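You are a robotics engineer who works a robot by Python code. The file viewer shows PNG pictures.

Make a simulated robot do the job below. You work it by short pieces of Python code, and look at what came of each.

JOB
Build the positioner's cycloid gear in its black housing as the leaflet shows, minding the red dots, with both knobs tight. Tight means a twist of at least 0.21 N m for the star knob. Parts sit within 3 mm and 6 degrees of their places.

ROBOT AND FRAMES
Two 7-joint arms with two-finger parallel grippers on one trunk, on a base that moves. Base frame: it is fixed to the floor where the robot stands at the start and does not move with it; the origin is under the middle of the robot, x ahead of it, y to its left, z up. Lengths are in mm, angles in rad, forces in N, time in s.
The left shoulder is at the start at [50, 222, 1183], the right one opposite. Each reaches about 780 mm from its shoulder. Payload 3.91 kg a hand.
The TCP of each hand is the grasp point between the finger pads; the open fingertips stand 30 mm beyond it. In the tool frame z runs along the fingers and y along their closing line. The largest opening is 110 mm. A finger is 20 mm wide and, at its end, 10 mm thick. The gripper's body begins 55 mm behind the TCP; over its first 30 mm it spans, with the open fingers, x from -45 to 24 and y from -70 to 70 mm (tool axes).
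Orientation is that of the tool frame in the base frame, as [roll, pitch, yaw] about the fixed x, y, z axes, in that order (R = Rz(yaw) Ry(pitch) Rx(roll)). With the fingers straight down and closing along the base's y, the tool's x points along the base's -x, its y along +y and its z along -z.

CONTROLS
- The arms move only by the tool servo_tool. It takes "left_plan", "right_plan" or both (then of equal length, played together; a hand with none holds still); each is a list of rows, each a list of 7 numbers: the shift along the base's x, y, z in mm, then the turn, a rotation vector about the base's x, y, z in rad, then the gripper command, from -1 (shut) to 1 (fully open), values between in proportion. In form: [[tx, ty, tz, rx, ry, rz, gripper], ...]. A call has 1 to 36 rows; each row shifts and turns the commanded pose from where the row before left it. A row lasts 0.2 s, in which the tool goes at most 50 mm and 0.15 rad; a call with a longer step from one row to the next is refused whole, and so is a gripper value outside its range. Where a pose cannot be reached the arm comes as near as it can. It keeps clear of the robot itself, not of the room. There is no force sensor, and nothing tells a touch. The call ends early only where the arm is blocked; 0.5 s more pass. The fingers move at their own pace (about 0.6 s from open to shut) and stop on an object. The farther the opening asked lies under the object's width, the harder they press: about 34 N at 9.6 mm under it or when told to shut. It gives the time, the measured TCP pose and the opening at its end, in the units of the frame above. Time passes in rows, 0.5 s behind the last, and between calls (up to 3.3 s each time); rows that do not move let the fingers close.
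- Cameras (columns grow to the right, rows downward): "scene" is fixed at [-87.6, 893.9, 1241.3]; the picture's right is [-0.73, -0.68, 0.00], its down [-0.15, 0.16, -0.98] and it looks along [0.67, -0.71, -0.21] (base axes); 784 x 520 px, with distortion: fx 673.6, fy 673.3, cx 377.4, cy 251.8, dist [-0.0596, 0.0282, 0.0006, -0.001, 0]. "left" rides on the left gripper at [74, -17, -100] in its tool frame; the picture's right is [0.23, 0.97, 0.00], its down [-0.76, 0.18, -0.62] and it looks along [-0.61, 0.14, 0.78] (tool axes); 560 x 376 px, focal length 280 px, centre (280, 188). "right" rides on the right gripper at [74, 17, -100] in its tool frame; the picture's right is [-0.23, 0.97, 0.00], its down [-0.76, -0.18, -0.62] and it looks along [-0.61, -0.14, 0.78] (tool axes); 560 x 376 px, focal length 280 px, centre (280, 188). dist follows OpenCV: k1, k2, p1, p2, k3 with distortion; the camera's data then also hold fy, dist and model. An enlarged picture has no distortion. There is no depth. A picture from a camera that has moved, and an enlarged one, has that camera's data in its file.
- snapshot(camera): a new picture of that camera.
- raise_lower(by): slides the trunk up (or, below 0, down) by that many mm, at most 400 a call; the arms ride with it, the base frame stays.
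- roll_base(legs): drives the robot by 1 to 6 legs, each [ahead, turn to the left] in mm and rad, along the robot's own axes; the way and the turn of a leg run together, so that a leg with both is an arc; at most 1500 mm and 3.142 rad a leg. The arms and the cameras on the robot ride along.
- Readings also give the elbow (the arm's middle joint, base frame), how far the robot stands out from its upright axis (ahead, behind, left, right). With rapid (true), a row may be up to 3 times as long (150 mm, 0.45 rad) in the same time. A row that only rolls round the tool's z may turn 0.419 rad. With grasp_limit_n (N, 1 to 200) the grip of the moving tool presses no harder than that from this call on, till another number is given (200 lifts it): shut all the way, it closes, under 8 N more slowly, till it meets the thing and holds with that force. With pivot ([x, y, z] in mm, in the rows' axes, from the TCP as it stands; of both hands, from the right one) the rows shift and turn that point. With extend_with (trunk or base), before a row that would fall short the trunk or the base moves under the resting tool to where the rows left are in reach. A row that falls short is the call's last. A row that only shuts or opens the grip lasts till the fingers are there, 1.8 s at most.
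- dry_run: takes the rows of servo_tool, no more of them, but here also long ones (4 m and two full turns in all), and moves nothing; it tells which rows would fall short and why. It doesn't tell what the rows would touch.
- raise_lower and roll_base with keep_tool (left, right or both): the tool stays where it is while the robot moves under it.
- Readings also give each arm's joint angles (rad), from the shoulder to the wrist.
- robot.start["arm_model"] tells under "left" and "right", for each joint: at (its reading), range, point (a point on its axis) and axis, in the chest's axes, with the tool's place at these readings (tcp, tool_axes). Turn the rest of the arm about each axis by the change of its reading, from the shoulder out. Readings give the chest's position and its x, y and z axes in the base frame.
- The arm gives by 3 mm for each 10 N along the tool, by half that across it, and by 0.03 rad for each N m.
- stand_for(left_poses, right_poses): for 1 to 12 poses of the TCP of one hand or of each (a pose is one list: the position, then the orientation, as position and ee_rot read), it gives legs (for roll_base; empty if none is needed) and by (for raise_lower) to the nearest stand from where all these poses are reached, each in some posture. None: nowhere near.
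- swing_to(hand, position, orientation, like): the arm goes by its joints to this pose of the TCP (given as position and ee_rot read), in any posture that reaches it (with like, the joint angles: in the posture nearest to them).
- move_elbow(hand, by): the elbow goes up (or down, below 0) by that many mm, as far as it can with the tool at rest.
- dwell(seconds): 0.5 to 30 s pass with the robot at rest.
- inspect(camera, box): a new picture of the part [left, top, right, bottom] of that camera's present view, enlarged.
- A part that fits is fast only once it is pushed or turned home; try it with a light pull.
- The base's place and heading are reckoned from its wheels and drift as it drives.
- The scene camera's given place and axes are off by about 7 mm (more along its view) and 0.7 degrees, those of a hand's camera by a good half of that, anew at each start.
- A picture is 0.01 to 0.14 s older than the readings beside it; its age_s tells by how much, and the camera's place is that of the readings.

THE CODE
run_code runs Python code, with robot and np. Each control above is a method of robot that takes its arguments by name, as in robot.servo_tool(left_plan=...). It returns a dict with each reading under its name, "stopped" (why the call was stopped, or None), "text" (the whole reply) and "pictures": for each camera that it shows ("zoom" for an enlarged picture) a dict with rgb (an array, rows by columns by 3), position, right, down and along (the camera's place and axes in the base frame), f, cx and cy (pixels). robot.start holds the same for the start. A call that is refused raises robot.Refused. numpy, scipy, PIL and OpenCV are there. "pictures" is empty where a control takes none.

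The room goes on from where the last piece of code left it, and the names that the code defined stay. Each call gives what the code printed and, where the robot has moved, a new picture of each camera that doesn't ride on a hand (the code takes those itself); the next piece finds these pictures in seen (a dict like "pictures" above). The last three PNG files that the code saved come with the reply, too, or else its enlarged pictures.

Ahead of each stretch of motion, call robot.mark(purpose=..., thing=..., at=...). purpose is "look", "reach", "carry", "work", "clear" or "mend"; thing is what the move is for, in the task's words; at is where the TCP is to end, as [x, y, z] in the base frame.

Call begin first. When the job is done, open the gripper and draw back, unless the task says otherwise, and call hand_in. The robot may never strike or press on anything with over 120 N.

Request:
begin()

```text
The code runs in /workdir/runs/start0.
t: 0.0
left_position: [376.4, 145.9, 1135.5]
left_ee_rot: [3.141, 0.002, -3.141]
left_grip_width: 109.8
left_joint angles: [1.936, 0.738, -1.513, 1.943, -1.206, 1.749, -1.895]
left_elbow: [267.7, 407.7, 1266.3]
right_position: [326.4, -100.7, 1193.0]
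right_ee_rot: [-3.141, 0.001, -3.141]
right_grip_width: 110.2
right_joint angles: [1.812, 0.536, -1.121, 1.95, -1.129, 2.002, -1.581]
right_elbow: [303.6, -356.0, 1252.2]
trunk travel left (down, up): [-425.0, 57.0]
robot x, y, heading: [0.8, 2.4, 0.0]
stands out: [421.0, 293.0, 467.0, 426.0]
chest position: [-0.0, -0.1, 1182.4]
chest axes: [[1.0, 0.0, 0.0], [0.0, 1.0, 0.0], [0.0, 0.0, 1.0]]
at 0 s; pictures: scene
```

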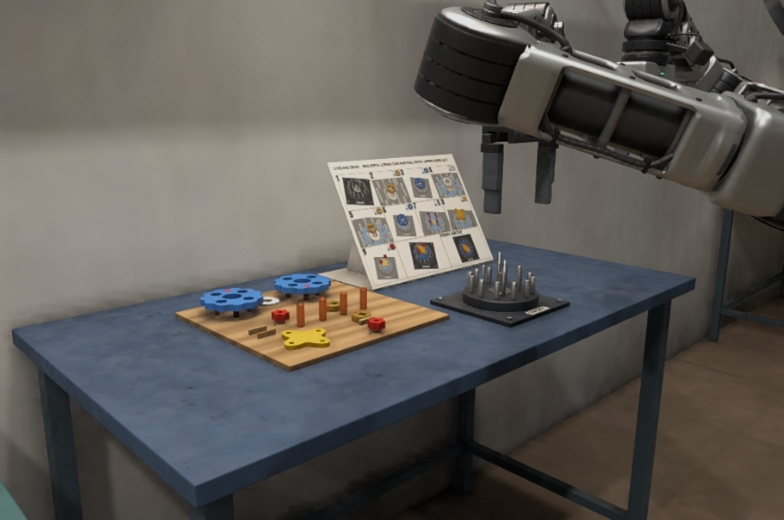

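```python
from PIL import Image
import cv2, json
def save(p,name):
    Image.fromarray(np.asarray(p['rgb']).astype(np.uint8)).save(name)
print(robot.start.keys())
print(robot.start['arm_model'])
r=robot.inspect(camera='scene',box=[320,145,505,295]); print(r['text']); z=r['pictures']['zoom']; print({k:v for k,v in z.items() if k!='rgb'}, z['rgb'].shape); save(z,'leaf.png')
r=robot.inspect(camera='scene',box=[170,255,450,380]); save(r['pictures']['zoom'],'parts.png')
r=robot.inspect(camera='scene',box=[420,235,580,335]); save(r['pictures']['zoom'],'hous.png')
```

```text
dict_keys(['stopped', 'text', 't', 'left_position', 'left_ee_rot', 'left_grip_width', 'left_joint angles', 'left_elbow', 'right_position', 'right_ee_rot', 'right_grip_width', 'right_joint angles', 'right_elbow', 'trunk travel left (down, up)', 'robot x, y, heading', 'stands out', 'chest position', 'chest axes', 'pictures', 'arm_model'])
{'left': {'at': [1.9354, 0.73845, -1.51337, 1.94255, -1.2062, 1.74882, -1.8963], 'range': [[-1.15192, 2.96706], [-0.40143, 2.56563], [-2.56563, 2.56563], [0.03491, 2.51327], [-2.86234, 2.86234], [-2.00713, 2.00713], [-3.00197, 3.00197]], 'point': [[50.0, 157.8, 0.0], [50.0, 222.2, 0.0], [111.7, 282.3, 23.5], [267.8, 407.8, 84.3], [314.1, 329.0, 107.7], [375.8, 146.4, 142.5], [375.8, 146.4, 87.5]], 'axis': [[0.0, -1.0, 0.0], [-0.3565, 0.0, 0.9343], [-0.691, -0.6731, -0.2637], [0.392, -0.0424, -0.919], [-0.3149, 0.9324, -0.1773], [0.9473, 0.3202, 0.0014], [-0.0014, -0.0002, 1.0]], 'slides': [False, False, False, False, False, False, False], 'tcp': [376.0, 146.5, -47.5], 'tool_axes': [[-1.0, -0.0005, -0.0014], [-0.0005, 1.0, 0.0002], [0.0014, 0.0002, -1.0]]}, 'right': {'at': [1.81218, 0.53564, -1.1212, 1.94988, -1.12993, 2.00137, -1.58092], 'range': [[-1.15192, 2.96706], [-0.40143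, 2.56563], [-2.56563, 2.56563], [0.03491, 2.51327], [-2.86234, 2.86234], [-2.00713, 2.00713], [-3.00197, 3.00197]], 'point': [[50.0, -157.8, 0.0], [50.0, -222.2, 0.0], [124.5, -267.8, 18.3], [305.3, -358.7, 71.8], [324.2, -278.7, 118.1], [326.0, -100.8, 200.0], [326.0, -100.8, 145.0]], 'axis': [[0.0, -1.0, 0.0], [0.239, 0.0, -0.971], [0.835, -0.5104, 0.2055], [-0.4307, -0.3738, 0.8215], [0.0091, 0.9084, 0.4181], [-0.9999, 0.0101, -0.0002], [0.0002, 0.0008, -1.0]], 'slides': [False, False, False, False, False, False, False], 'tcp': [326.1, -100.6, 10.0], 'tool_axes': [[-1.0, -0.0001, -0.0002], [-0.0001, 1.0, 0.0008], [0.0002, 0.0008, -1.0]]}}
3.46 times; it has an f, cx and cy of its own
{'position': array([ -87.6,  893.9, 1241.3]), 'right': array([-0.7293, -0.6842,  0.    ]), 'down': array([-0.1467,  0.1564, -0.9767]), 'along': array([ 0.6683, -0.7124, -0.2144]), 'f': 2327.9, 'cx': 269.6, 'cy': 370.8, 'age_s': 0.037} (521, 784, 3)
at 0 s; pictures: leaf.png, parts.png, hous.png
```

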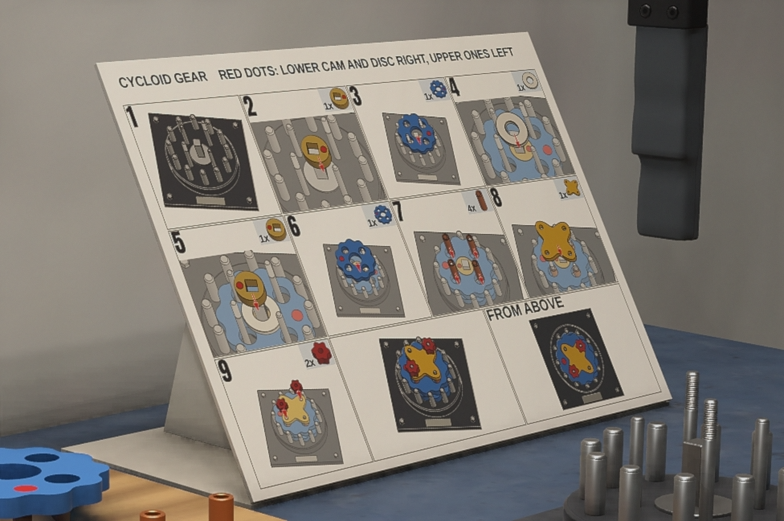

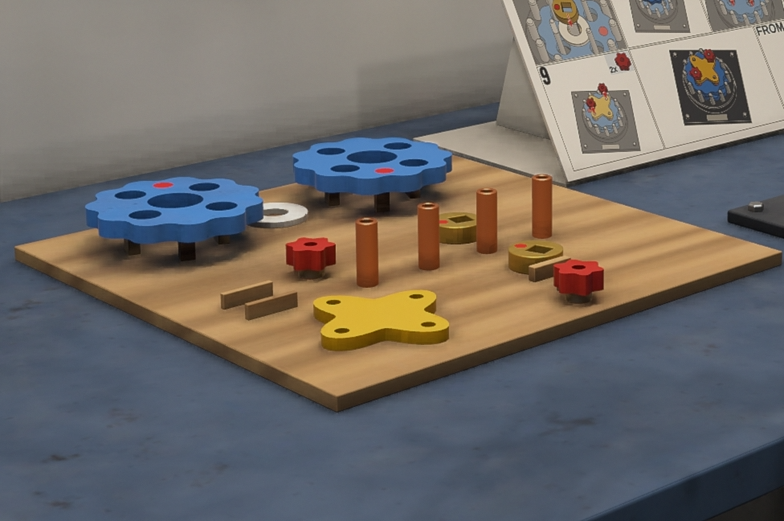

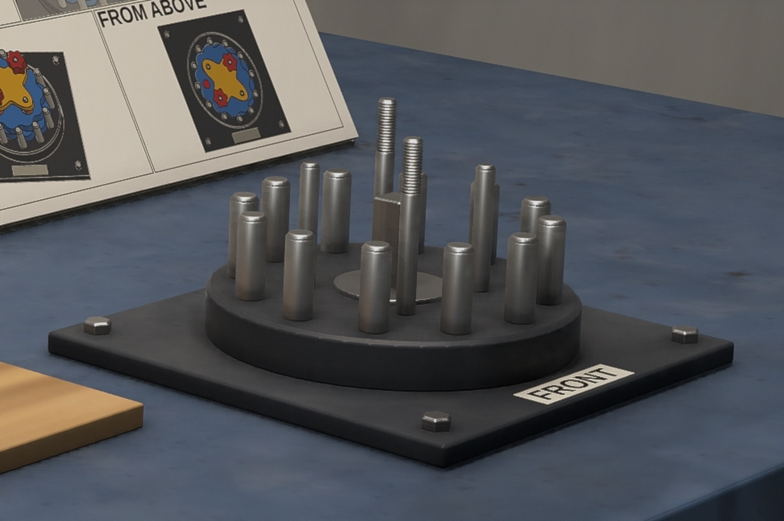

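```python
for c in ['left','right']:
    r=robot.snapshot(camera=c); p=r['pictures'][c]; save(p,c+'.png'); print(r['text'],{k:v for k,v in p.items() if k!='rgb'})
r=robot.inspect(camera='scene',box=[335,160,425,220]); save(r['pictures']['zoom'],'leaf1.png')
```

```text
taken {'position': array([ 302. ,  128.1, 1235.6]), 'right': array([-0.2283,  0.9736,  0.001 ]), 'down': array([0.7609, 0.1778, 0.6242]), 'along': array([ 0.6075,  0.1433, -0.7813]), 'f': 279.6, 'cx': 280.0, 'cy': 188.0, 'age_s': 0.046}
taken {'position': array([ 252.8,  -82.9, 1293.7]), 'right': array([ 2.277e-01,  9.738e-01, -4.000e-04]), 'down': array([ 0.7621, -0.1779,  0.6225]), 'along': array([ 0.6062, -0.142 , -0.7826]), 'f': 279.6, 'cx': 280.0, 'cy': 188.0, 'age_s': 0.037}
at 0 s; pictures: left.png, right.png, leaf1.png
```

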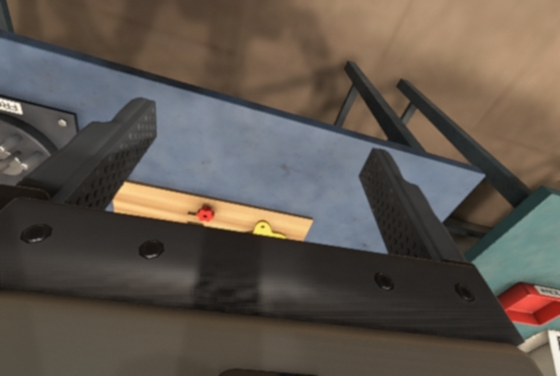

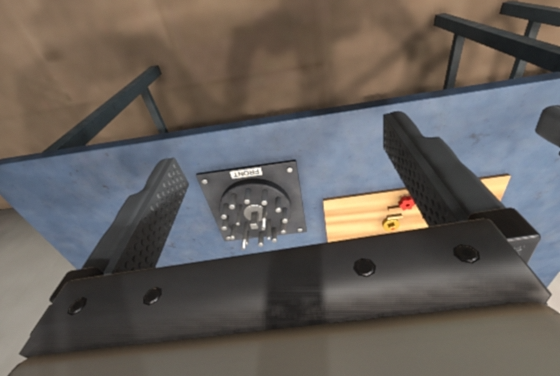

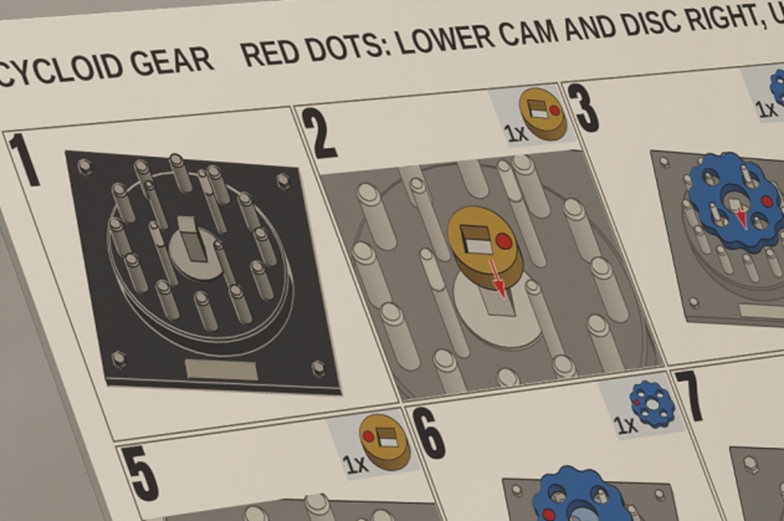

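```python
r=robot.inspect(camera='scene',box=[400,160,480,213]); save(r['pictures']['zoom'],'leaf2.png')
r=robot.inspect(camera='scene',box=[348,205,428,258]); save(r['pictures']['zoom'],'leaf3.png')
r=robot.inspect(camera='scene',box=[405,192,485,245]); save(r['pictures']['zoom'],'leaf4.png')
```

```text
at 0 s; pictures: leaf2.png, leaf3.png, leaf4.png
```

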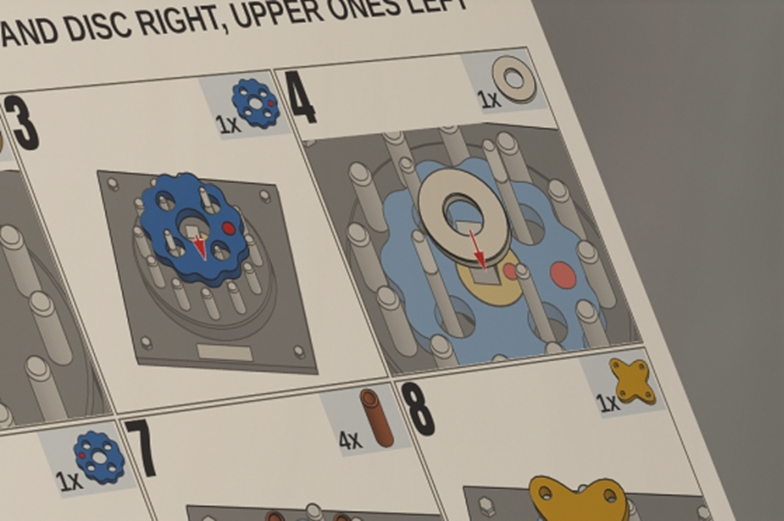

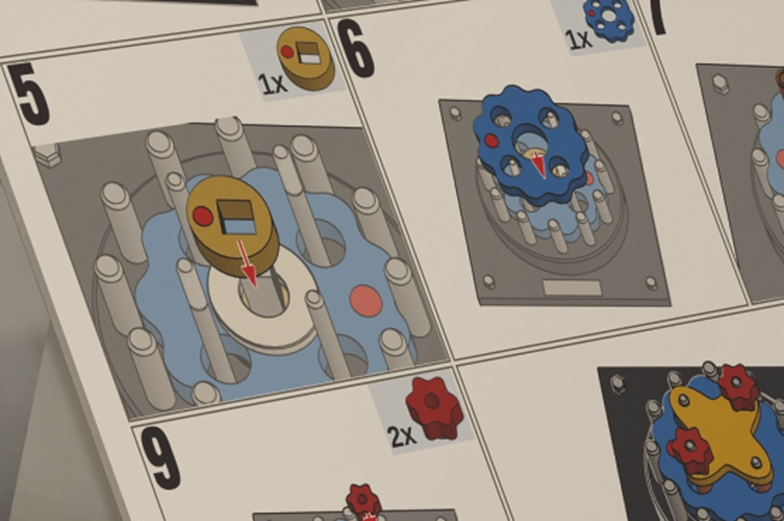

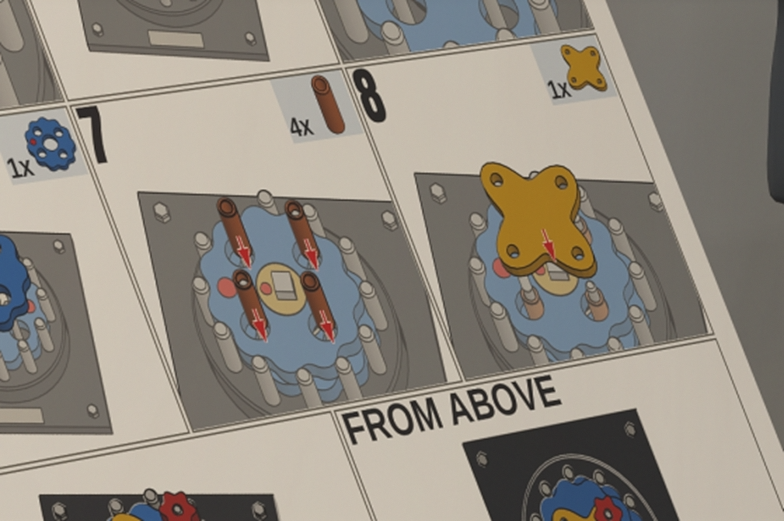

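```python
r=robot.inspect(camera='scene',box=[365,235,445,288]); save(r['pictures']['zoom'],'leaf5.png')
r=robot.inspect(camera='scene',box=[430,225,500,272]); save(r['pictures']['zoom'],'leaf6.png')
r=robot.inspect(camera='right',box=[185,150,325,260]); save(r['pictures']['zoom'],'rh.png')
```

```text
at 0 s; pictures: leaf5.png, leaf6.png, rh.png
```

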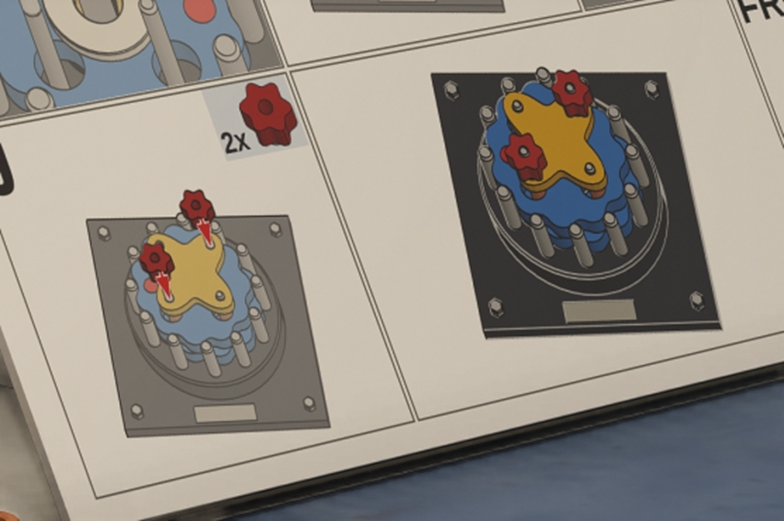

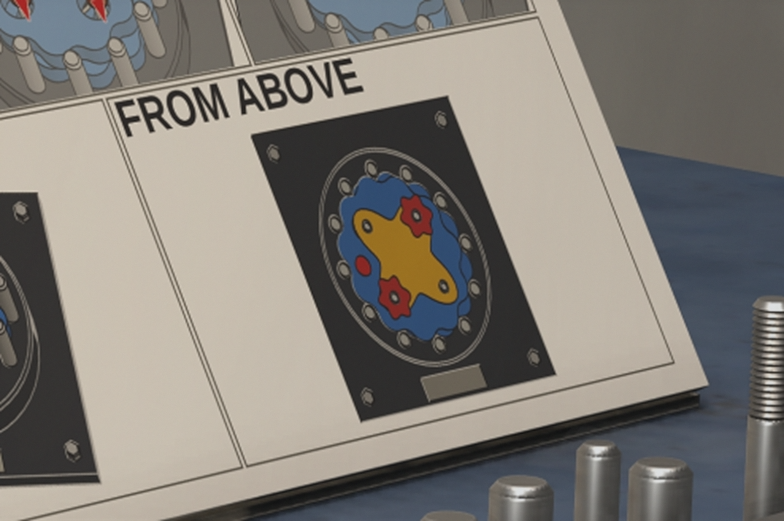

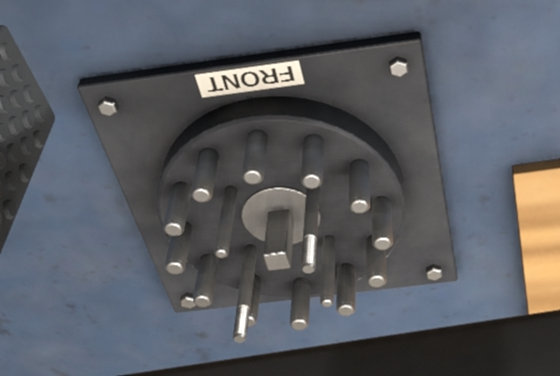

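```python
PIC={}
def zoom(cam,box,name,sv=True):
    r=robot.inspect(camera=cam,box=[int(b) for b in box]); p=r['pictures']['zoom']; PIC[name]=p
    if sv: save(p,name+'.png')
    return p
def ray(p,u,v):
    d=np.array(p['along'])+np.array(p['right'])*(u-p['cx'])/p['f']+np.array(p['down'])*(v-p['cy'])/p['f']
    return np.array(p['position'],float),d/np.linalg.norm(d)
def onz(p,u,v,z):
    o,d=ray(p,u,v); return o+d*(z-o[2])/d[2]
def proj(p,X):
    X=np.asarray(X,float)-np.array(p['position']); z=X@np.array(p['along'])
    return np.stack([p['cx']+p['f']*(X@np.array(p['right']))/z,p['cy']+p['f']*(X@np.array(p['down']))/z],-1)
def tri(obs):
    A=np.zeros((3,3));b=np.zeros(3);R=[]
    for p,u,v in obs:
        o,d=ray(p,u,v);M=np.eye(3)-np.outer(d,d);A+=M;b+=M@o;R.append((M,o))
    X=np.linalg.solve(A,b);return X,[round(float(np.linalg.norm(M@(X-o))),1) for M,o in R]
zoom('scene',[190,265,300,335],'s_discA')
zoom('scene',[255,260,375,340],'s_discB')
zoom('scene',[295,280,405,350],'s_mid')
```

```text
at 0 s; pictures: s_discA.png, s_discB.png, s_mid.png
```

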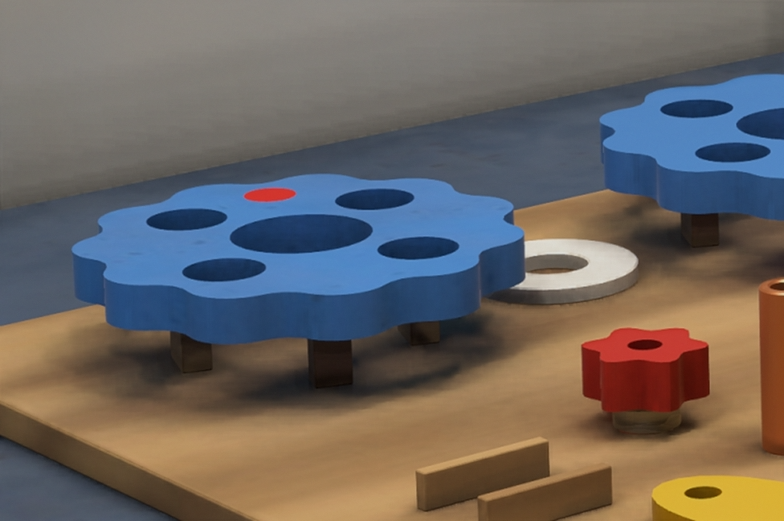

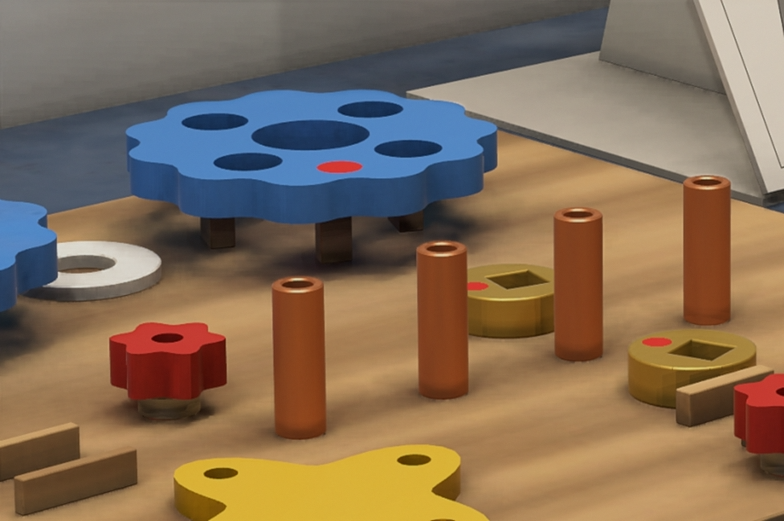

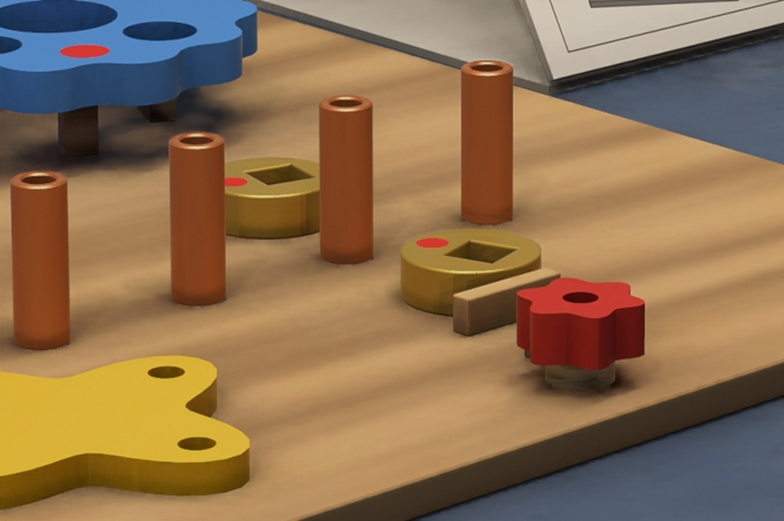

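```python
zoom('scene',[235,300,345,373],'s_star')
zoom('scene',[445,245,555,318],'s_hous')
zoom('right',[315,170,445,257],'r0_parts')
```

```text
at 0 s; pictures: s_star.png, s_hous.png, r0_parts.png
```

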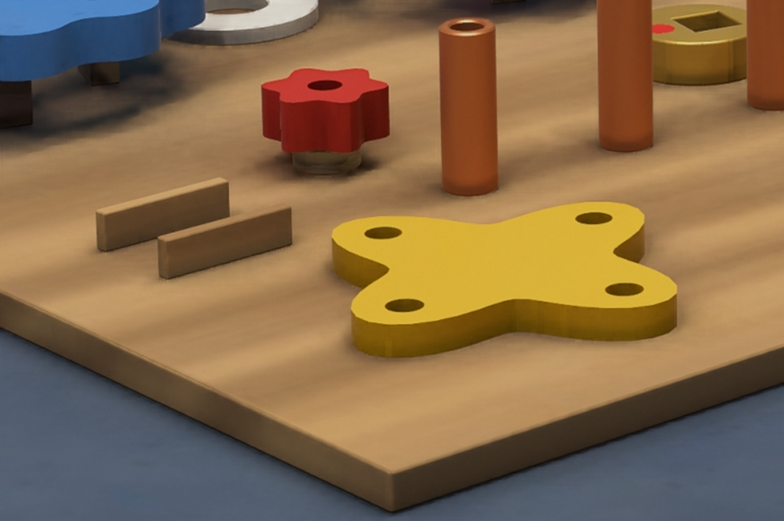

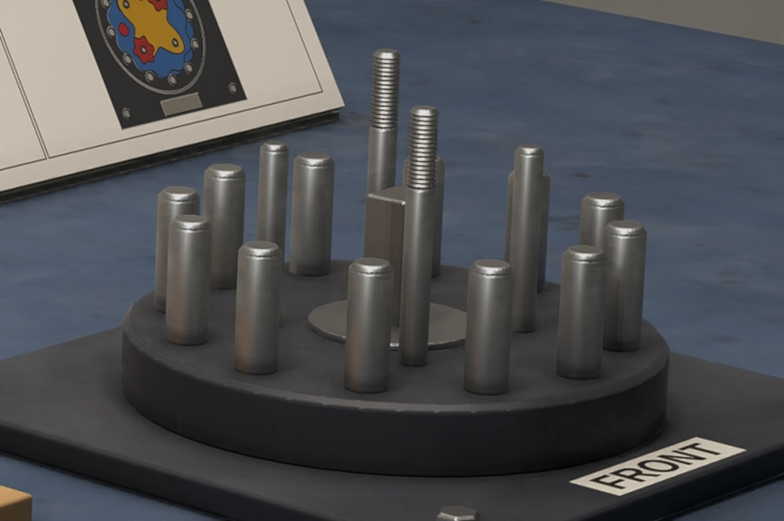

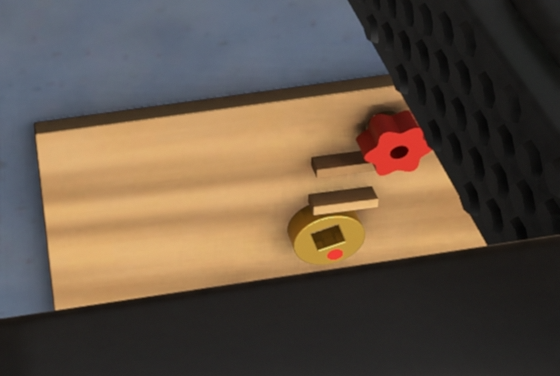

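```python
zoom('right',[185,150,325,260],'r0_hous',False)
zoom('scene',[420,235,580,335],'s_hous0',False)
zoom('left',[160,180,320,287],'l0_parts')
S=PIC['s_hous'];R=PIC['r0_hous'];S0=PIC['s_hous0']
print('stud near-left',tri([(S,423,110),(R,309,268)]))
print('stud far-right',tri([(S,386,52),(R,240,338)]))
print('pin near-right',tri([(S,529,148),(R,221,253)]))
print('pin far-left',tri([(S,273,146),(R,327,302)]))
print('bolt FL',tri([(S0,436,417),(R,399,69)]))
print('bolt FR',tri([(S0,684,330),(R,107,107)]))
print('bolt BL',tri([(S0,97,321),(R,434,273)]))
print('knob',tri([(PIC['s_mid'],579,297),(PIC['r0_parts'],399,152)]))
print('cam dot',tri([(PIC['s_mid'],432,243),(PIC['r0_parts'],335,255)]))
print('cam hole',tri([(PIC['s_mid'],481,252),(PIC['r0_parts'],328,238)]))
```

```text
stud near-left (array([ 599.8171219 , -195.34816452,  948.50543051]), [2.4, 2.4])
stud far-right (array([ 645.01353157, -247.0775938 ,  949.3256356 ]), [2.0, 2.0])
pin near-right (array([ 596.26797303, -244.67301248,  929.86239731]), [2.7, 2.7])
pin far-left (array([ 649.78246709, -198.98365567,  929.0559614 ]), [1.6, 1.6])
bolt FL (array([ 547.37755089, -134.67566943,  859.6660225 ]), [3.4, 3.4])
bolt FR (array([ 534.57842282, -301.24634553,  860.44888393]), [3.7, 3.7])
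bolt BL (array([ 714.85048138, -145.18539408,  860.2137206 ]), [0.8, 0.8])
knob (array([678.05142675,  80.95479071, 874.75778048]), [0.4, 0.4])
cam dot (array([753.49474456,  55.98669865, 866.1837938 ]), [0.1, 0.1])
cam hole (array([739.61404512,  52.24113786, 866.09059406]), [0.3, 0.3])
at 0 s; pictures: l0_parts.png
```

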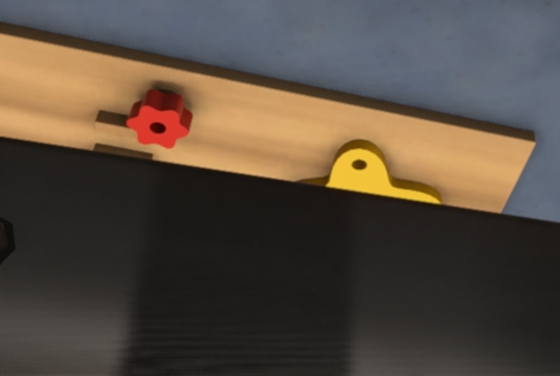

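```python
zoom('scene',[0,0,784,520],'s_full',False)
F=PIC['s_full']; print(F['f'],F['cx'],F['cy'],F['rgb'].shape); save(F,'s_full.png')
print('board corner L/S',tri([(PIC['s_star'],392,474),(PIC['l0_parts'],534,141)]))
print('knob L/S',tri([(PIC['s_mid'],579,297),(PIC['l0_parts'],158,128)]))
print('knob L/R',tri([(PIC['r0_parts'],399,152),(PIC['l0_parts'],158,128)]))
print('starhole L/S',tri([(PIC['s_star'],624,289),(PIC['l0_parts'],359,164)]))
for zb in [852]:
    print('corner bottom',onz(PIC['s_star'],392,511,zb-10))
    for n,(u,v) in dict(s1=(41,340),s2=(198,296),s3=(346,255),s4=(487,215)).items(): print(n,onz(PIC['s_mid'],u,v,zb))
    print('washer',onz(PIC['s_discB'],88,264,zb+5))
    print('knob2',onz(PIC['s_discB'],168,338,zb+23))
    print('cam2',onz(PIC['s_mid'],280,176,zb+14), onz(PIC['s_mid'],234,182,zb+14))
    print('discA',onz(PIC['s_discA'],301,233,zb+32), onz(PIC['s_discA'],270,195,zb+32))
    print('discB',onz(PIC['s_discB'],310,134,zb+32), onz(PIC['s_discB'],340,167,zb+32))
    for (u,v) in [(383,233),(594,218),(624,289),(404,305)]: print('star',onz(PIC['s_star'],u,v,zb+10))
```

```text
656.9 376.2 252.2 (521, 784, 3)
board corner L/S (array([669.2765308 , 280.54218824, 848.2072902 ]), [1.9, 1.9])
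knob L/S (array([679.64005515,  78.10593788, 872.84836704]), [0.7, 0.7])
knob L/R (array([672.17014682,  78.86816375, 880.07592202]), [0.7, 0.7])
starhole L/S (array([698.37854007, 186.89430343, 858.56501359]), [1.5, 1.5])
corner bottom [668.9648603  282.69357921 842.        ]
s1 [799.86121223 148.98135054 852.        ]
s2 [797.24883044  98.0395401  852.        ]
s3 [794.34527534  47.56472024 852.        ]
s4 [792.03154423  -3.78245301 852.        ]
washer [957.74497535  99.27070427 857.        ]
knob2 [834.97967935 166.0013267  875.        ]
cam2 [826.19246093  41.42699101 866.        ] [831.15816085  53.76708158 866.        ]
discA [957.79187713 184.34986766 884.        ] [995.58187189 168.20373052 884.        ]
discB [948.91825877  16.39764923 884.        ] [911.63728933  36.1797871  884.        ]
star [765.58660857 204.85798267 862.        ]
star [736.89378895 162.97020295 862.        ]
star [694.53189803 191.7180648  862.        ]
star [723.38968579 233.43296583 862.        ]
at 0 s; pictures: s_full.png
```

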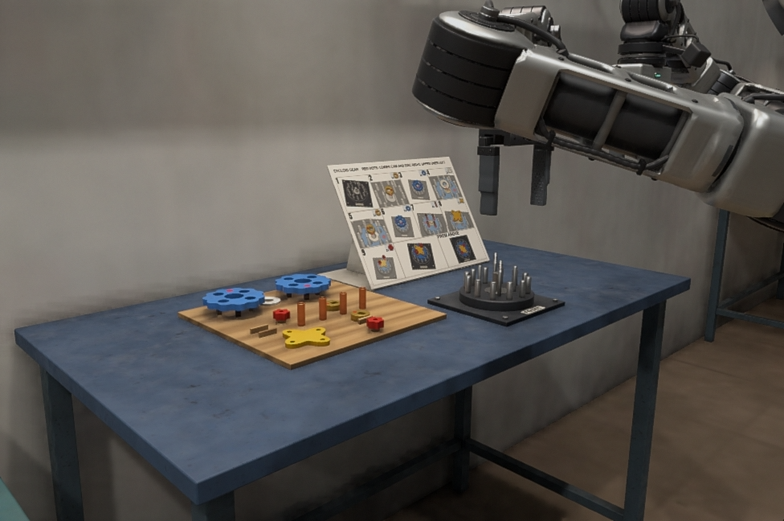

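```python
for uv in [(197,484),(690,279),(16,329),(493,240)]: print(uv,onz(F,*uv,840))
print('leaflet', onz(F,367,290,841), onz(F,491,262,841))
print('legs', onz(F,655,500,300))
def rot(yaw): return [np.pi,0,np.pi+yaw]
for poses in [[[958,184,885]+rot(0),[949,16,885]+rot(0),[622,-221,900]+rot(0),[622,-221,1020]+rot(0)]]:
    try:
        r=robot.stand_for(right_poses=poses); print(r['text'])
        r=robot.stand_for(left_poses=poses); print(r['text'])
    except Exception as e: print(e)
```

```text
(197, 484) [497.77749754 556.11614988 840.        ]
(690, 279) [ 407.90204545 -736.35214634  840.        ]
(16, 329) [1196.02795613  504.37727162  840.        ]
(493, 240) [1019.31745935 -817.45450323  840.        ]
leaflet [ 903.63338812 -132.4599633   841.        ] [ 854.11385508 -556.51963481  841.        ]
legs [ 402.45387979 -630.34783134  300.        ]
legs: [[0.0, 0.588], [270.4, 0.0], [0.0, 0.459]]
by: -100.0
legs: [[0.0, 0.644], [375.0, 0.0], [0.0, -2.215]]
by: 0.0
at 0 s; pictures: scene
```

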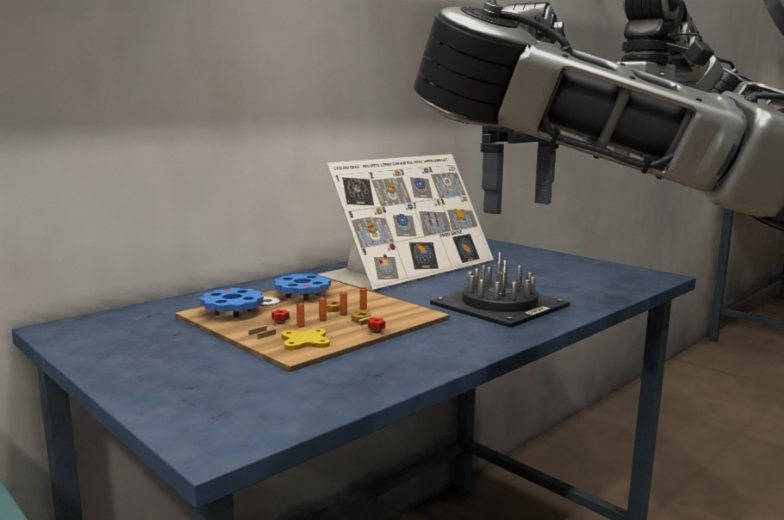

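```python
def rectify(p,c,z,half=80,s=5):
    # top view: image up = +x, image left = +y
    n=int(2*half*s)
    jj,ii=np.meshgrid(np.arange(n),np.arange(n))
    X=np.stack([c[0]+half-(ii+0.5)/s,c[1]+half-(jj+0.5)/s,np.full(ii.shape,float(z))],-1)
    uv=proj(p,X).astype(np.float32)
    return cv2.remap(np.asarray(p['rgb']).astype(np.uint8),uv[...,0]-0.5,uv[...,1]-0.5,cv2.INTER_CUBIC)
def grid(im,half,s,step=10):
    im=im.copy();n=im.shape[0]
    for k in np.arange(-half,half+1,step):
        q=int((half+k)*s)
        if 0<=q<n:
            col=(255,255,0) if k==0 else (255,255,255)
            im[q,::4]=col; im[::4,q]=col
    return im
a=grid(rectify(PIC['s_discA'],(958,184),884,70,5),70,5)
b=grid(rectify(PIC['s_discB'],(949,16),884,70,5),70,5)
Image.fromarray(np.hstack([a,b])).save('rect.png')
S=PIC['s_hous'];R=PIC['r0_hous']
pins=[((489,264),(312,181)),((584,250),(253,177)),((625,226),(202,194)),((603,198),(173,228)),((370,263),(360,206)),((260,245),(383,243)),((189,220),(377,281)),((178,191),(346,309)),((224,169),(299,323)),((313,157),(252,320))]
P=[]
for s_,r_ in pins:
    X,e=tri([(S,*s_),(R,*r_)]);P.append(X);d=X[:2]-[622.5,-221.5];print(X.round(1),e,np.hypot(*d).round(1),np.degrees(np.arctan2(d[1],d[0])).round(1))
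print('shaft',tri([(S,399,194),(R,276,261)]))
```

```text
[ 573.2 -188.4  911.3] [2.6, 2.6] 59.4 146.1
[ 562.3 -218.1  911.7] [3.2, 3.2] 60.3 176.7
[ 567.6 -248.3  911.8] [3.2, 3.2] 61.1 -154.0
[ 588.5 -272.4  911.7] [3.0, 3.0] 61.2 -123.7
[ 597.  -167.7  911.2] [2.4, 2.4] 59.5 115.3
[ 627.9 -161.4  911.6] [1.9, 1.9] 60.3 84.9
[ 658.4 -171.7  911.2] [1.6, 1.6] 61.4 54.3
[ 678.4 -195.   911.5] [1.1, 1.1] 61.8 25.3
[ 684.2 -225.9  911.5] [1.2, 1.2] 61.9 -4.1
[ 672.  -252.2  913.1] [2.1, 2.1] 58.2 -31.8
shaft (array([ 623.62767126, -222.71275218,  915.64320423]), [2.3, 2.3])
at 0 s; pictures: rect.png
```

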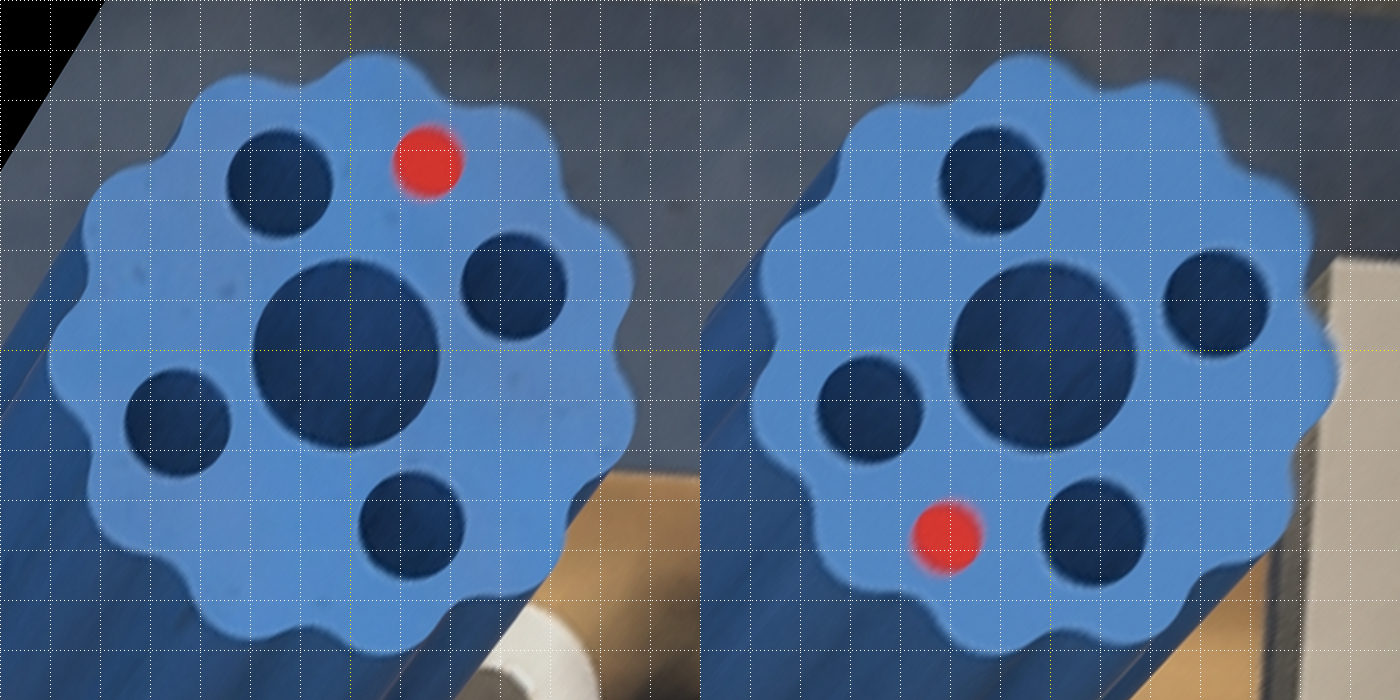

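```python
from scipy.spatial.transform import Rotation as Rot
from scipy.optimize import least_squares
AM=robot.start['arm_model']
def fk(hand,q,full=False):
    m=AM[hand];Rm=np.eye(3);t=np.zeros(3);pts=[]
    for i in range(7):
        a=np.array(m['axis'][i]);a=a/np.linalg.norm(a);p=np.array(m['point'][i])
        pts.append(Rm@p+t)
        Ri=Rot.from_rotvec(a*(q[i]-m['at'][i])).as_matrix()
        t=t+Rm@(p-Ri@p);Rm=Rm@Ri
    T=np.array(m['tool_axes']).T
    if full: return Rm@np.array(m['tcp'])+t,Rm@T,pts
    return Rm@np.array(m['tcp'])+t,Rm@T
def Rz(a): return Rot.from_rotvec([0,0,a]).as_matrix()
RD=np.diag([-1.,1,-1])
def Rdown(yaw): return Rz(yaw)@RD
def ik(hand,pos,Rt,base,q0=None,w=0.5):
    # base=(x,y,heading,chest z)
    m=AM[hand];B=Rz(base[2]);pl=B.T@(np.array(pos,float)-[base[0],base[1],base[3]]);Rl=B.T@Rt
    lo=np.array(m['range'])[:,0]+0.03;hi=np.array(m['range'])[:,1]-0.03
    q0=np.clip(np.array(m['at']) if q0 is None else np.array(q0),lo+1e-3,hi-1e-3)
    def f(q):
        p,Rr=fk(hand,q);return np.r_[p-pl,200*Rot.from_matrix(Rr@Rl.T).as_rotvec(),w*(q-q0)]
    s=least_squares(f,q0,bounds=(lo,hi));r=f(s.x)
    el=B@fk(hand,s.x,True)[2][3]+[base[0],base[1],base[3]]
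    return s.x,np.linalg.norm(r[:6]),el
T=dict(discA=(916,213,915),discB=(907,51,915),washer=(958,99,882),cam1=(740,52,884),cam2=(826,41,884),sl1=(800,149,910),star=(730,198,884),knob1=(678,80,890),knob2=(835,166,890),hous=(622,-221,910),housup=(622,-221,1030))
for base in [(230,-57,np.radians(-60),1182),(230,-57,np.radians(-60),1130),(230,-20,np.radians(-50),1130)]:
    print(base)
    for k,v in T.items():
        q,e,el=ik('left',v,Rdown(base[2]+0.5),base)
        print(' ',k,q.round(2),round(e,1),el.round(0))
```

```text
(230, -57, np.float64(-1.0471975511965976), 1182)
  discA [ 1.13  2.05 -1.71  1.5  -1.57  1.01 -2.97] 64.1 [ 630.  242. 1230.]
  discB [ 1.58  1.83 -1.83  1.47 -1.57  1.31 -2.97] 7.8 [ 672.  207. 1176.]
  washer [ 1.46  1.76 -1.89  1.29 -1.57  1.13 -2.97] 40.5 [ 685.  191. 1180.]
  cam1 [ 1.5   2.18 -1.95  2.15 -1.78  1.19 -2.64] 0.0 [ 591.  272. 1186.]
  cam2 [ 1.57  1.98 -1.93  1.8  -1.66  1.22 -2.8 ] 0.0 [ 641.  238. 1175.]
  sl1 [ 1.27  2.25 -1.77  1.89 -1.57  1.1  -2.97] 14.0 [ 576.  276. 1230.]
  star [ 0.93  2.36 -1.91  2.05 -1.57  0.67 -2.97] 18.0 [ 559.  263. 1296.]
  knob1 [ 1.43  2.39 -1.97  2.36 -1.86  1.15 -2.64] 0.0 [ 532.  296. 1204.]
  knob2 [ 1.22  2.15 -1.81  1.75 -1.57  1.01 -2.97] 26.3 [ 603.  261. 1228.]
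  hous [ 1.52  1.18 -1.83  2.2  -1.77  1.34 -1.59] 0.0 [ 745.   30. 1171.]
  housup [ 1.78  1.21 -1.66  2.23 -1.45  1.61 -1.62] 0.0 [ 743.   41. 1207.]
(230, -57, np.float64(-1.0471975511965976), 1130)
  discA [ 1.15  2.11 -1.56  1.53 -1.57  1.19 -2.97] 68.2 [ 615.  251. 1185.]
  discB [ 1.52  1.86 -1.62  1.5  -1.57  1.47 -2.97] 7.7 [ 667.  213. 1132.]
  washer [ 1.31  1.81 -1.61  1.34 -1.57  1.27 -2.97] 40.9 [ 677.  201. 1142.]
  cam1 [ 1.6   2.25 -1.8   2.2  -1.71  1.42 -2.68] 0.0 [ 572.  282. 1121.]
  cam2 [ 1.63  2.03 -1.79  1.85 -1.64  1.42 -2.81] 0.0 [ 629.  247. 1118.]
  sl1 [ 1.38  2.32 -1.63  1.93 -1.57  1.35 -2.97] 17.4 [ 557.  286. 1164.]
  star [ 1.05  2.51 -1.77  2.12 -1.57  0.94 -2.97] 26.8 [ 514.  280. 1239.]
  knob1 [ 1.57  2.5  -1.79  2.41 -1.74  1.42 -2.71] 0.0 [ 502.  304. 1127.]
  knob2 [ 1.29  2.23 -1.67  1.8  -1.57  1.22 -2.97] 29.9 [ 583.  273. 1175.]
  hous [ 1.64  1.2  -1.76  2.24 -1.63  1.45 -1.61] 0.0 [ 744.   38. 1135.]
  housup [ 1.89  1.18 -1.59  2.19 -1.31  1.72 -1.62] 0.0 [ 742.   37. 1171.]
(230, -20, np.float64(-0.8726646259971648), 1130)
  discA [ 1.39  1.77 -1.53  1.36 -1.57  1.43 -2.97] 23.2 [ 634.  304. 1138.]
  discB [ 1.67  1.48 -1.77  1.38 -1.54  1.48 -2.74] 0.0 [ 688.  238. 1131.]
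  washer [ 1.23  1.41 -1.37  1.07 -1.57  1.43 -2.97] 5.0 [ 696.  222. 1112.]
  cam1 [ 1.63  1.81 -1.82  2.15 -1.69  1.41 -2.29] 0.0 [ 625.  312. 1122.]
  cam2 [ 1.64  1.63 -1.82  1.78 -1.61  1.39 -2.48] 0.0 [ 663.  274. 1125.]
  sl1 [ 1.67  1.98 -1.73  1.89 -1.63  1.52 -2.72] 0.0 [ 585.  341. 1117.]
  star [ 1.6   2.26 -1.79  2.11 -1.69  1.42 -2.78] 0.0 [ 505.  374. 1120.]
  knob1 [ 1.61  2.01 -1.82  2.4  -1.74  1.44 -2.24] 0.0 [ 575.  347. 1121.]
  knob2 [ 1.65  1.91 -1.79  1.71 -1.62  1.44 -2.83] 0.0 [ 601.  330. 1119.]
  hous [ 1.62  0.81 -1.73  1.95 -1.59  1.44 -1.49] 0.0 [ 728.   45. 1138.]
  housup [ 1.86  0.8  -1.62  1.91 -1.33  1.65 -1.52] 0.0 [ 722.   48. 1192.]
at 0 s; pictures: none, as the robot has not moved
```

```python
D=np.radians
T=dict(discA=((955,196,920),67),discAup=((955,196,990),67),discB=((880,65,920),62),washer=((965,99,882),86),washer0=((965,99,882),-4),cam1=((740,52,884),15),cam2=((826,41,884),-22),sl1=((800,149,910),86),star=((730,198,884),55),knob1=((678,80,890),30),knob2=((835,166,890),30),hous=((622,-221,910),-4),hous90=((622,-221,910),-94),housup=((622,-221,1030),-4))
for base in [(230,-20,D(-50),1130),(215,0,D(-55),1130),(200,0,D(-60),1120),(200,20,D(-50),1120),(220,0,D(-45),1120),(230,0,D(-40),1120)]:
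    edge=459+base[1]*0.07
    print(np.round(base,2),'gap',round(edge-base[0]))
    for k,(v,ps) in T.items():
        q,e,el=ik('left',v,Rdown(D(ps)),base)
        print('  ',k,q.round(2),round(e,1),el.round(0))
```

```text
[ 2.30e+02 -2.00e+01 -8.70e-01  1.13e+03] gap 228
   discA [ 1.68  1.57 -1.77  0.99 -1.53  1.5  -1.68] 0.0 [ 674.  259. 1129.]
   discAup [ 1.83  1.55 -1.63  0.97 -1.68  1.73 -1.69] 0.0 [ 676.  256. 1135.]
   discB [ 1.69  1.58 -1.76  1.54 -1.57  1.51 -1.23] 0.0 [ 671.  263. 1128.]
   washer [ 1.58  1.37 -1.82  0.98 -1.43  1.37 -1.17] 0.0 [ 704.  209. 1126.]
   washer0 [ 1.56  1.37 -1.8   0.98 -1.44  1.38 -2.74] 0.0 [ 703.  209. 1125.]
   cam1 [ 1.64  1.81 -1.83  2.15 -1.69  1.41 -1.66] 0.0 [ 625.  312. 1122.]
   cam2 [ 1.64  1.63 -1.82  1.78 -1.61  1.39 -2.5 ] 0.0 [ 663.  274. 1125.]
   sl1 [ 1.7   1.98 -1.75  1.89 -1.64  1.53 -0.84] 0.0 [ 585.  341. 1114.]
   star [ 1.66  2.27 -1.81  2.11 -1.71  1.45 -1.45] 0.0 [ 504.  374. 1110.]
   knob1 [ 1.64  2.02 -1.84  2.4  -1.74  1.46 -1.35] 0.0 [ 574.  347. 1117.]
   knob2 [ 1.66  1.91 -1.79  1.71 -1.62  1.44 -1.94] 0.0 [ 601.  330. 1119.]
   hous [ 1.62  0.81 -1.73  1.95 -1.59  1.44 -1.19] 0.0 [ 728.   45. 1138.]
   hous90 [ 1.63  0.8  -1.74  1.95 -1.58  1.44 -2.76] 0.0 [ 728.   45. 1139.]
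   housup [ 1.88  0.79 -1.64  1.91 -1.32  1.64 -1.22] 0.0 [ 721.   49. 1196.]
[ 2.15e+02  0.00e+00 -9.60e-01  1.13e+03] gap 244
   discA [ 1.69  1.62 -1.76  0.93 -1.53  1.51 -1.7 ] 0.0 [ 673.  254. 1127.]
   discAup [ 1.82  1.6  -1.59  0.92 -1.72  1.75 -1.71] 0.0 [ 675.  250. 1132.]
   discB [ 1.7   1.65 -1.75  1.5  -1.58  1.52 -1.25] 0.0 [ 668.  260. 1126.]
   washer [ 1.58  1.42 -1.83  0.92 -1.42  1.37 -1.2 ] 0.0 [ 701.  202. 1125.]
   washer0 [ 1.56  1.42 -1.81  0.92 -1.42  1.38 -2.77] 0.0 [ 701.  202. 1125.]
   cam1 [ 1.64  1.88 -1.83  2.12 -1.69  1.42 -1.67] 0.0 [ 622.  311. 1120.]
   cam2 [ 1.64  1.7  -1.82  1.75 -1.61  1.4  -2.51] 0.0 [ 660.  272. 1124.]
   sl1 [ 1.7   2.04 -1.74  1.87 -1.64  1.54 -0.85] 0.0 [ 583.  339. 1111.]
   star [ 1.66  2.33 -1.8   2.09 -1.71  1.46 -1.45] 0.0 [ 504.  374. 1109.]
   knob1 [ 1.65  2.09 -1.84  2.37 -1.74  1.46 -1.36] 0.0 [ 572.  346. 1115.]
   knob2 [ 1.66  1.98 -1.78  1.68 -1.62  1.45 -1.94] 0.0 [ 599.  329. 1117.]
   hous [ 1.63  0.89 -1.74  1.93 -1.58  1.44 -1.22] 0.0 [ 721.   47. 1138.]
   hous90 [ 1.63  0.89 -1.75  1.93 -1.58  1.44 -2.79] 0.0 [ 721.   47. 1138.]
   housup [ 1.87  0.88 -1.65  1.89 -1.34  1.66 -1.24] 0.0 [ 716.   50. 1190.]
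[ 2.00e+02  0.00e+00 -1.05e+00  1.12e+03] gap 259
   discA [ 1.7   1.69 -1.71  0.82 -1.57  1.55 -1.79] 0.0 [ 668.  229. 1115.]
   discAup [ 1.83  1.65 -1.49  0.79 -1.83  1.8  -1.82] 0.0 [ 674.  221. 1120.]
   discB [ 1.71  1.76 -1.71  1.46 -1.6   1.57 -1.31] 0.0 [ 656.  247. 1112.]
   washer [ 1.6   1.51 -1.83  0.84 -1.42  1.41 -1.27] 0.0 [ 692.  183. 1116.]
   washer0 [ 1.6   1.51 -1.82  0.85 -1.42  1.41 -2.84] 0.0 [ 692.  183. 1116.]
   cam1 [ 1.66  2.02 -1.79  2.1  -1.68  1.47 -1.75] 0.0 [ 601.  303. 1106.]
   cam2 [ 1.66  1.82 -1.79  1.72 -1.61  1.45 -2.57] 0.0 [ 644.  262. 1111.]
   sl1 [ 1.72  2.15 -1.69  1.82 -1.65  1.59 -0.92] 0.0 [ 570.  323. 1096.]
   star [ 1.67  2.44 -1.75  2.04 -1.69  1.51 -1.53] 0.0 [ 489.  356. 1094.]
   knob1 [ 1.67  2.24 -1.79  2.35 -1.71  1.51 -1.45] 0.0 [ 546.  336. 1099.]
   knob2 [ 1.67  2.08 -1.74  1.63 -1.62  1.49 -2.01] 0.0 [ 587.  312. 1104.]
   hous [ 1.66  1.05 -1.74  1.98 -1.57  1.46 -1.24] 0.0 [ 715.   51. 1130.]
   hous90 [ 1.66  1.05 -1.74  1.98 -1.57  1.46 -2.81] 0.0 [ 715.   51. 1130.]
   housup [ 1.9   1.03 -1.64  1.92 -1.34  1.72 -1.26] 0.0 [ 710.   50. 1174.]
[ 2.00e+02  2.00e+01 -8.70e-01  1.12e+03] gap 260
   discA [ 1.67  1.38 -1.77  0.77 -1.49  1.52 -1.71] 0.0 [ 672.  252. 1124.]
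   discAup [ 1.87  1.35 -1.72  0.74 -1.63  1.71 -1.72] 0.0 [ 674.  247. 1141.]
   discB [ 1.7   1.41 -1.76  1.35 -1.54  1.52 -1.25] 0.0 [ 668.  260. 1125.]
   washer [ 1.55  1.15 -1.78  0.68 -1.4   1.42 -1.25] 0.0 [ 694.  189. 1112.]
   washer0 [ 1.53  1.16 -1.75  0.68 -1.42  1.42 -2.82] 0.0 [ 693.  189. 1111.]
   cam1 [ 1.65  1.64 -1.8   2.01 -1.64  1.43 -1.63] 0.0 [ 631.  316. 1115.]
   cam2 [ 1.64  1.46 -1.8   1.61 -1.57  1.41 -2.5 ] 0.0 [ 661.  273. 1119.]
   sl1 [ 1.7   1.81 -1.74  1.78 -1.61  1.54 -0.79] 0.0 [ 595.  352. 1110.]
   star [ 1.67  2.1  -1.79  2.05 -1.68  1.48 -1.35] 0.0 [ 523.  397. 1102.]
   knob1 [ 1.66  1.82 -1.81  2.28 -1.68  1.47 -1.28] 0.0 [ 593.  354. 1110.]
   knob2 [ 1.67  1.75 -1.78  1.6  -1.59  1.46 -1.89] 0.0 [ 608.  341. 1112.]
   hous [ 1.64  0.71 -1.73  1.73 -1.54  1.45 -1.32] 0.0 [ 693.   57. 1134.]
   hous90 [ 1.63  0.71 -1.72  1.73 -1.54  1.46 -2.89] 0.0 [ 693.   57. 1131.]
   housup [ 1.87  0.69 -1.65  1.68 -1.33  1.66 -1.35] 0.0 [ 685.   59. 1190.]
[ 2.20e+02  0.00e+00 -7.90e-01  1.12e+03] gap 239
   discA [ 1.68  1.35 -1.77  0.87 -1.49  1.51 -1.67] 0.0 [ 675.  264. 1125.]
   discAup [ 1.85  1.33 -1.72  0.84 -1.6   1.7  -1.68] 0.0 [ 676.  260. 1142.]
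   discB [ 1.69  1.36 -1.76  1.41 -1.53  1.51 -1.22] 0.0 [ 674.  266. 1127.]
   washer [ 1.56  1.13 -1.78  0.8  -1.42  1.41 -1.2 ] 0.0 [ 699.  204. 1115.]
   washer0 [ 1.55  1.13 -1.75  0.8  -1.44  1.42 -2.77] 0.0 [ 699.  204. 1113.]
   cam1 [ 1.64  1.57 -1.81  2.05 -1.65  1.43 -1.61] 0.0 [ 637.  318. 1117.]
   cam2 [ 1.64  1.4  -1.79  1.66 -1.57  1.41 -2.48] 0.0 [ 667.  277. 1120.]
   sl1 [ 1.7   1.75 -1.75  1.83 -1.61  1.53 -0.78] 0.0 [ 598.  355. 1112.]
   star [ 1.67  2.04 -1.8   2.08 -1.68  1.47 -1.34] 0.0 [ 524.  398. 1104.]
   knob1 [ 1.66  1.75 -1.81  2.32 -1.69  1.47 -1.26] 0.0 [ 598.  355. 1112.]
   knob2 [ 1.67  1.7  -1.78  1.65 -1.59  1.45 -1.88] 0.0 [ 611.  345. 1114.]
   hous [ 1.64  0.62 -1.72  1.77 -1.54  1.45 -1.29] 0.0 [ 703.   54. 1134.]
   hous90 [ 1.63  0.62 -1.71  1.77 -1.54  1.46 -2.86] 0.0 [ 703.   54. 1132.]
   housup [ 1.87  0.61 -1.64  1.71 -1.31  1.64 -1.32] 0.0 [ 694.   57. 1195.]
[ 2.30e+02  0.00e+00 -7.00e-01  1.12e+03] gap 229
   discA [ 1.66  1.23 -1.77  0.88 -1.48  1.51 -1.63] 0.0 [ 677.  273. 1127.]
   discAup [ 1.82  1.21 -1.74  0.85 -1.55  1.68 -1.64] 0.0 [ 678.  269. 1148.]
   discB [ 1.68  1.22 -1.76  1.39 -1.52  1.5  -1.2 ] 0.0 [ 678.  271. 1130.]
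   washer [ 1.56  1.   -1.77  0.77 -1.42  1.42 -1.18] 0.0 [ 701.  208. 1114.]
   washer0 [ 1.54  1.   -1.74  0.78 -1.44  1.42 -2.75] 0.0 [ 701.  209. 1111.]
   cam1 [ 1.63  1.43 -1.8   2.03 -1.64  1.42 -1.57] 0.0 [ 647.  321. 1119.]
   cam2 [ 1.62  1.26 -1.79  1.64 -1.57  1.41 -2.45] 0.0 [ 673.  281. 1121.]
   sl1 [ 1.69  1.62 -1.76  1.83 -1.59  1.51 -0.73] 0.0 [ 607.  363. 1117.]
   star [ 1.66  1.91 -1.81  2.09 -1.67  1.46 -1.29] 0.0 [ 536.  409. 1108.]
   knob1 [ 1.65  1.6  -1.81  2.3  -1.68  1.45 -1.21] 0.0 [ 612.  359. 1116.]
   knob2 [ 1.66  1.57 -1.79  1.65 -1.58  1.44 -1.84] 0.0 [ 618.  353. 1117.]
   hous [ 1.64  0.48 -1.72  1.7  -1.53  1.45 -1.3 ] 0.0 [ 697.   55. 1135.]
   hous90 [ 1.62  0.48 -1.7   1.7  -1.54  1.46 -2.87] 0.0 [ 698.   56. 1132.]
   housup [ 1.87  0.47 -1.63  1.64 -1.3   1.63 -1.34] 0.0 [ 688.   59. 1199.]
at 0 s; pictures: none, as the robot has not moved
```

```python
robot.mark(purpose='reach',thing='lower cam (drive to the work table)',at=[556,-206,1135])
r=robot.roll_base(legs=[[160,0]]); print(r['text'])
for c in ['left','right']:
    p=robot.snapshot(camera=c)['pictures'][c]; PIC[c+'1']=p; save(p,c+'.png')
```

```text
t: 1.7
left_position: [532.6, 148.7, 1135.7]
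left_ee_rot: [-3.141, 0.001, -3.138]
left_grip_width: 109.8
left_joint angles: [1.936, 0.738, -1.513, 1.943, -1.206, 1.749, -1.895]
left_elbow: [424.3, 408.7, 1266.7]
right_position: [483.0, -97.8, 1193.6]
right_ee_rot: [-3.14, 0.0, -3.138]
right_grip_width: 110.2
right_joint angles: [1.812, 0.536, -1.121, 1.95, -1.129, 2.002, -1.581]
right_elbow: [463.5, -354.8, 1257.0]
trunk travel left (down, up): [-425.0, 57.0]
robot x, y, heading: [159.3, 0.2, 0.003]
stands out: [421.0, 293.0, 467.0, 426.0]
chest position: [155.5, 1.9, 1183.3]
chest axes: [[1.0, 0.0034, -0.0003], [-0.0034, 1.0, 0.0], [0.0003, 0.0, 1.0]]
at 2 s; pictures: scene, left.png, right.png
```

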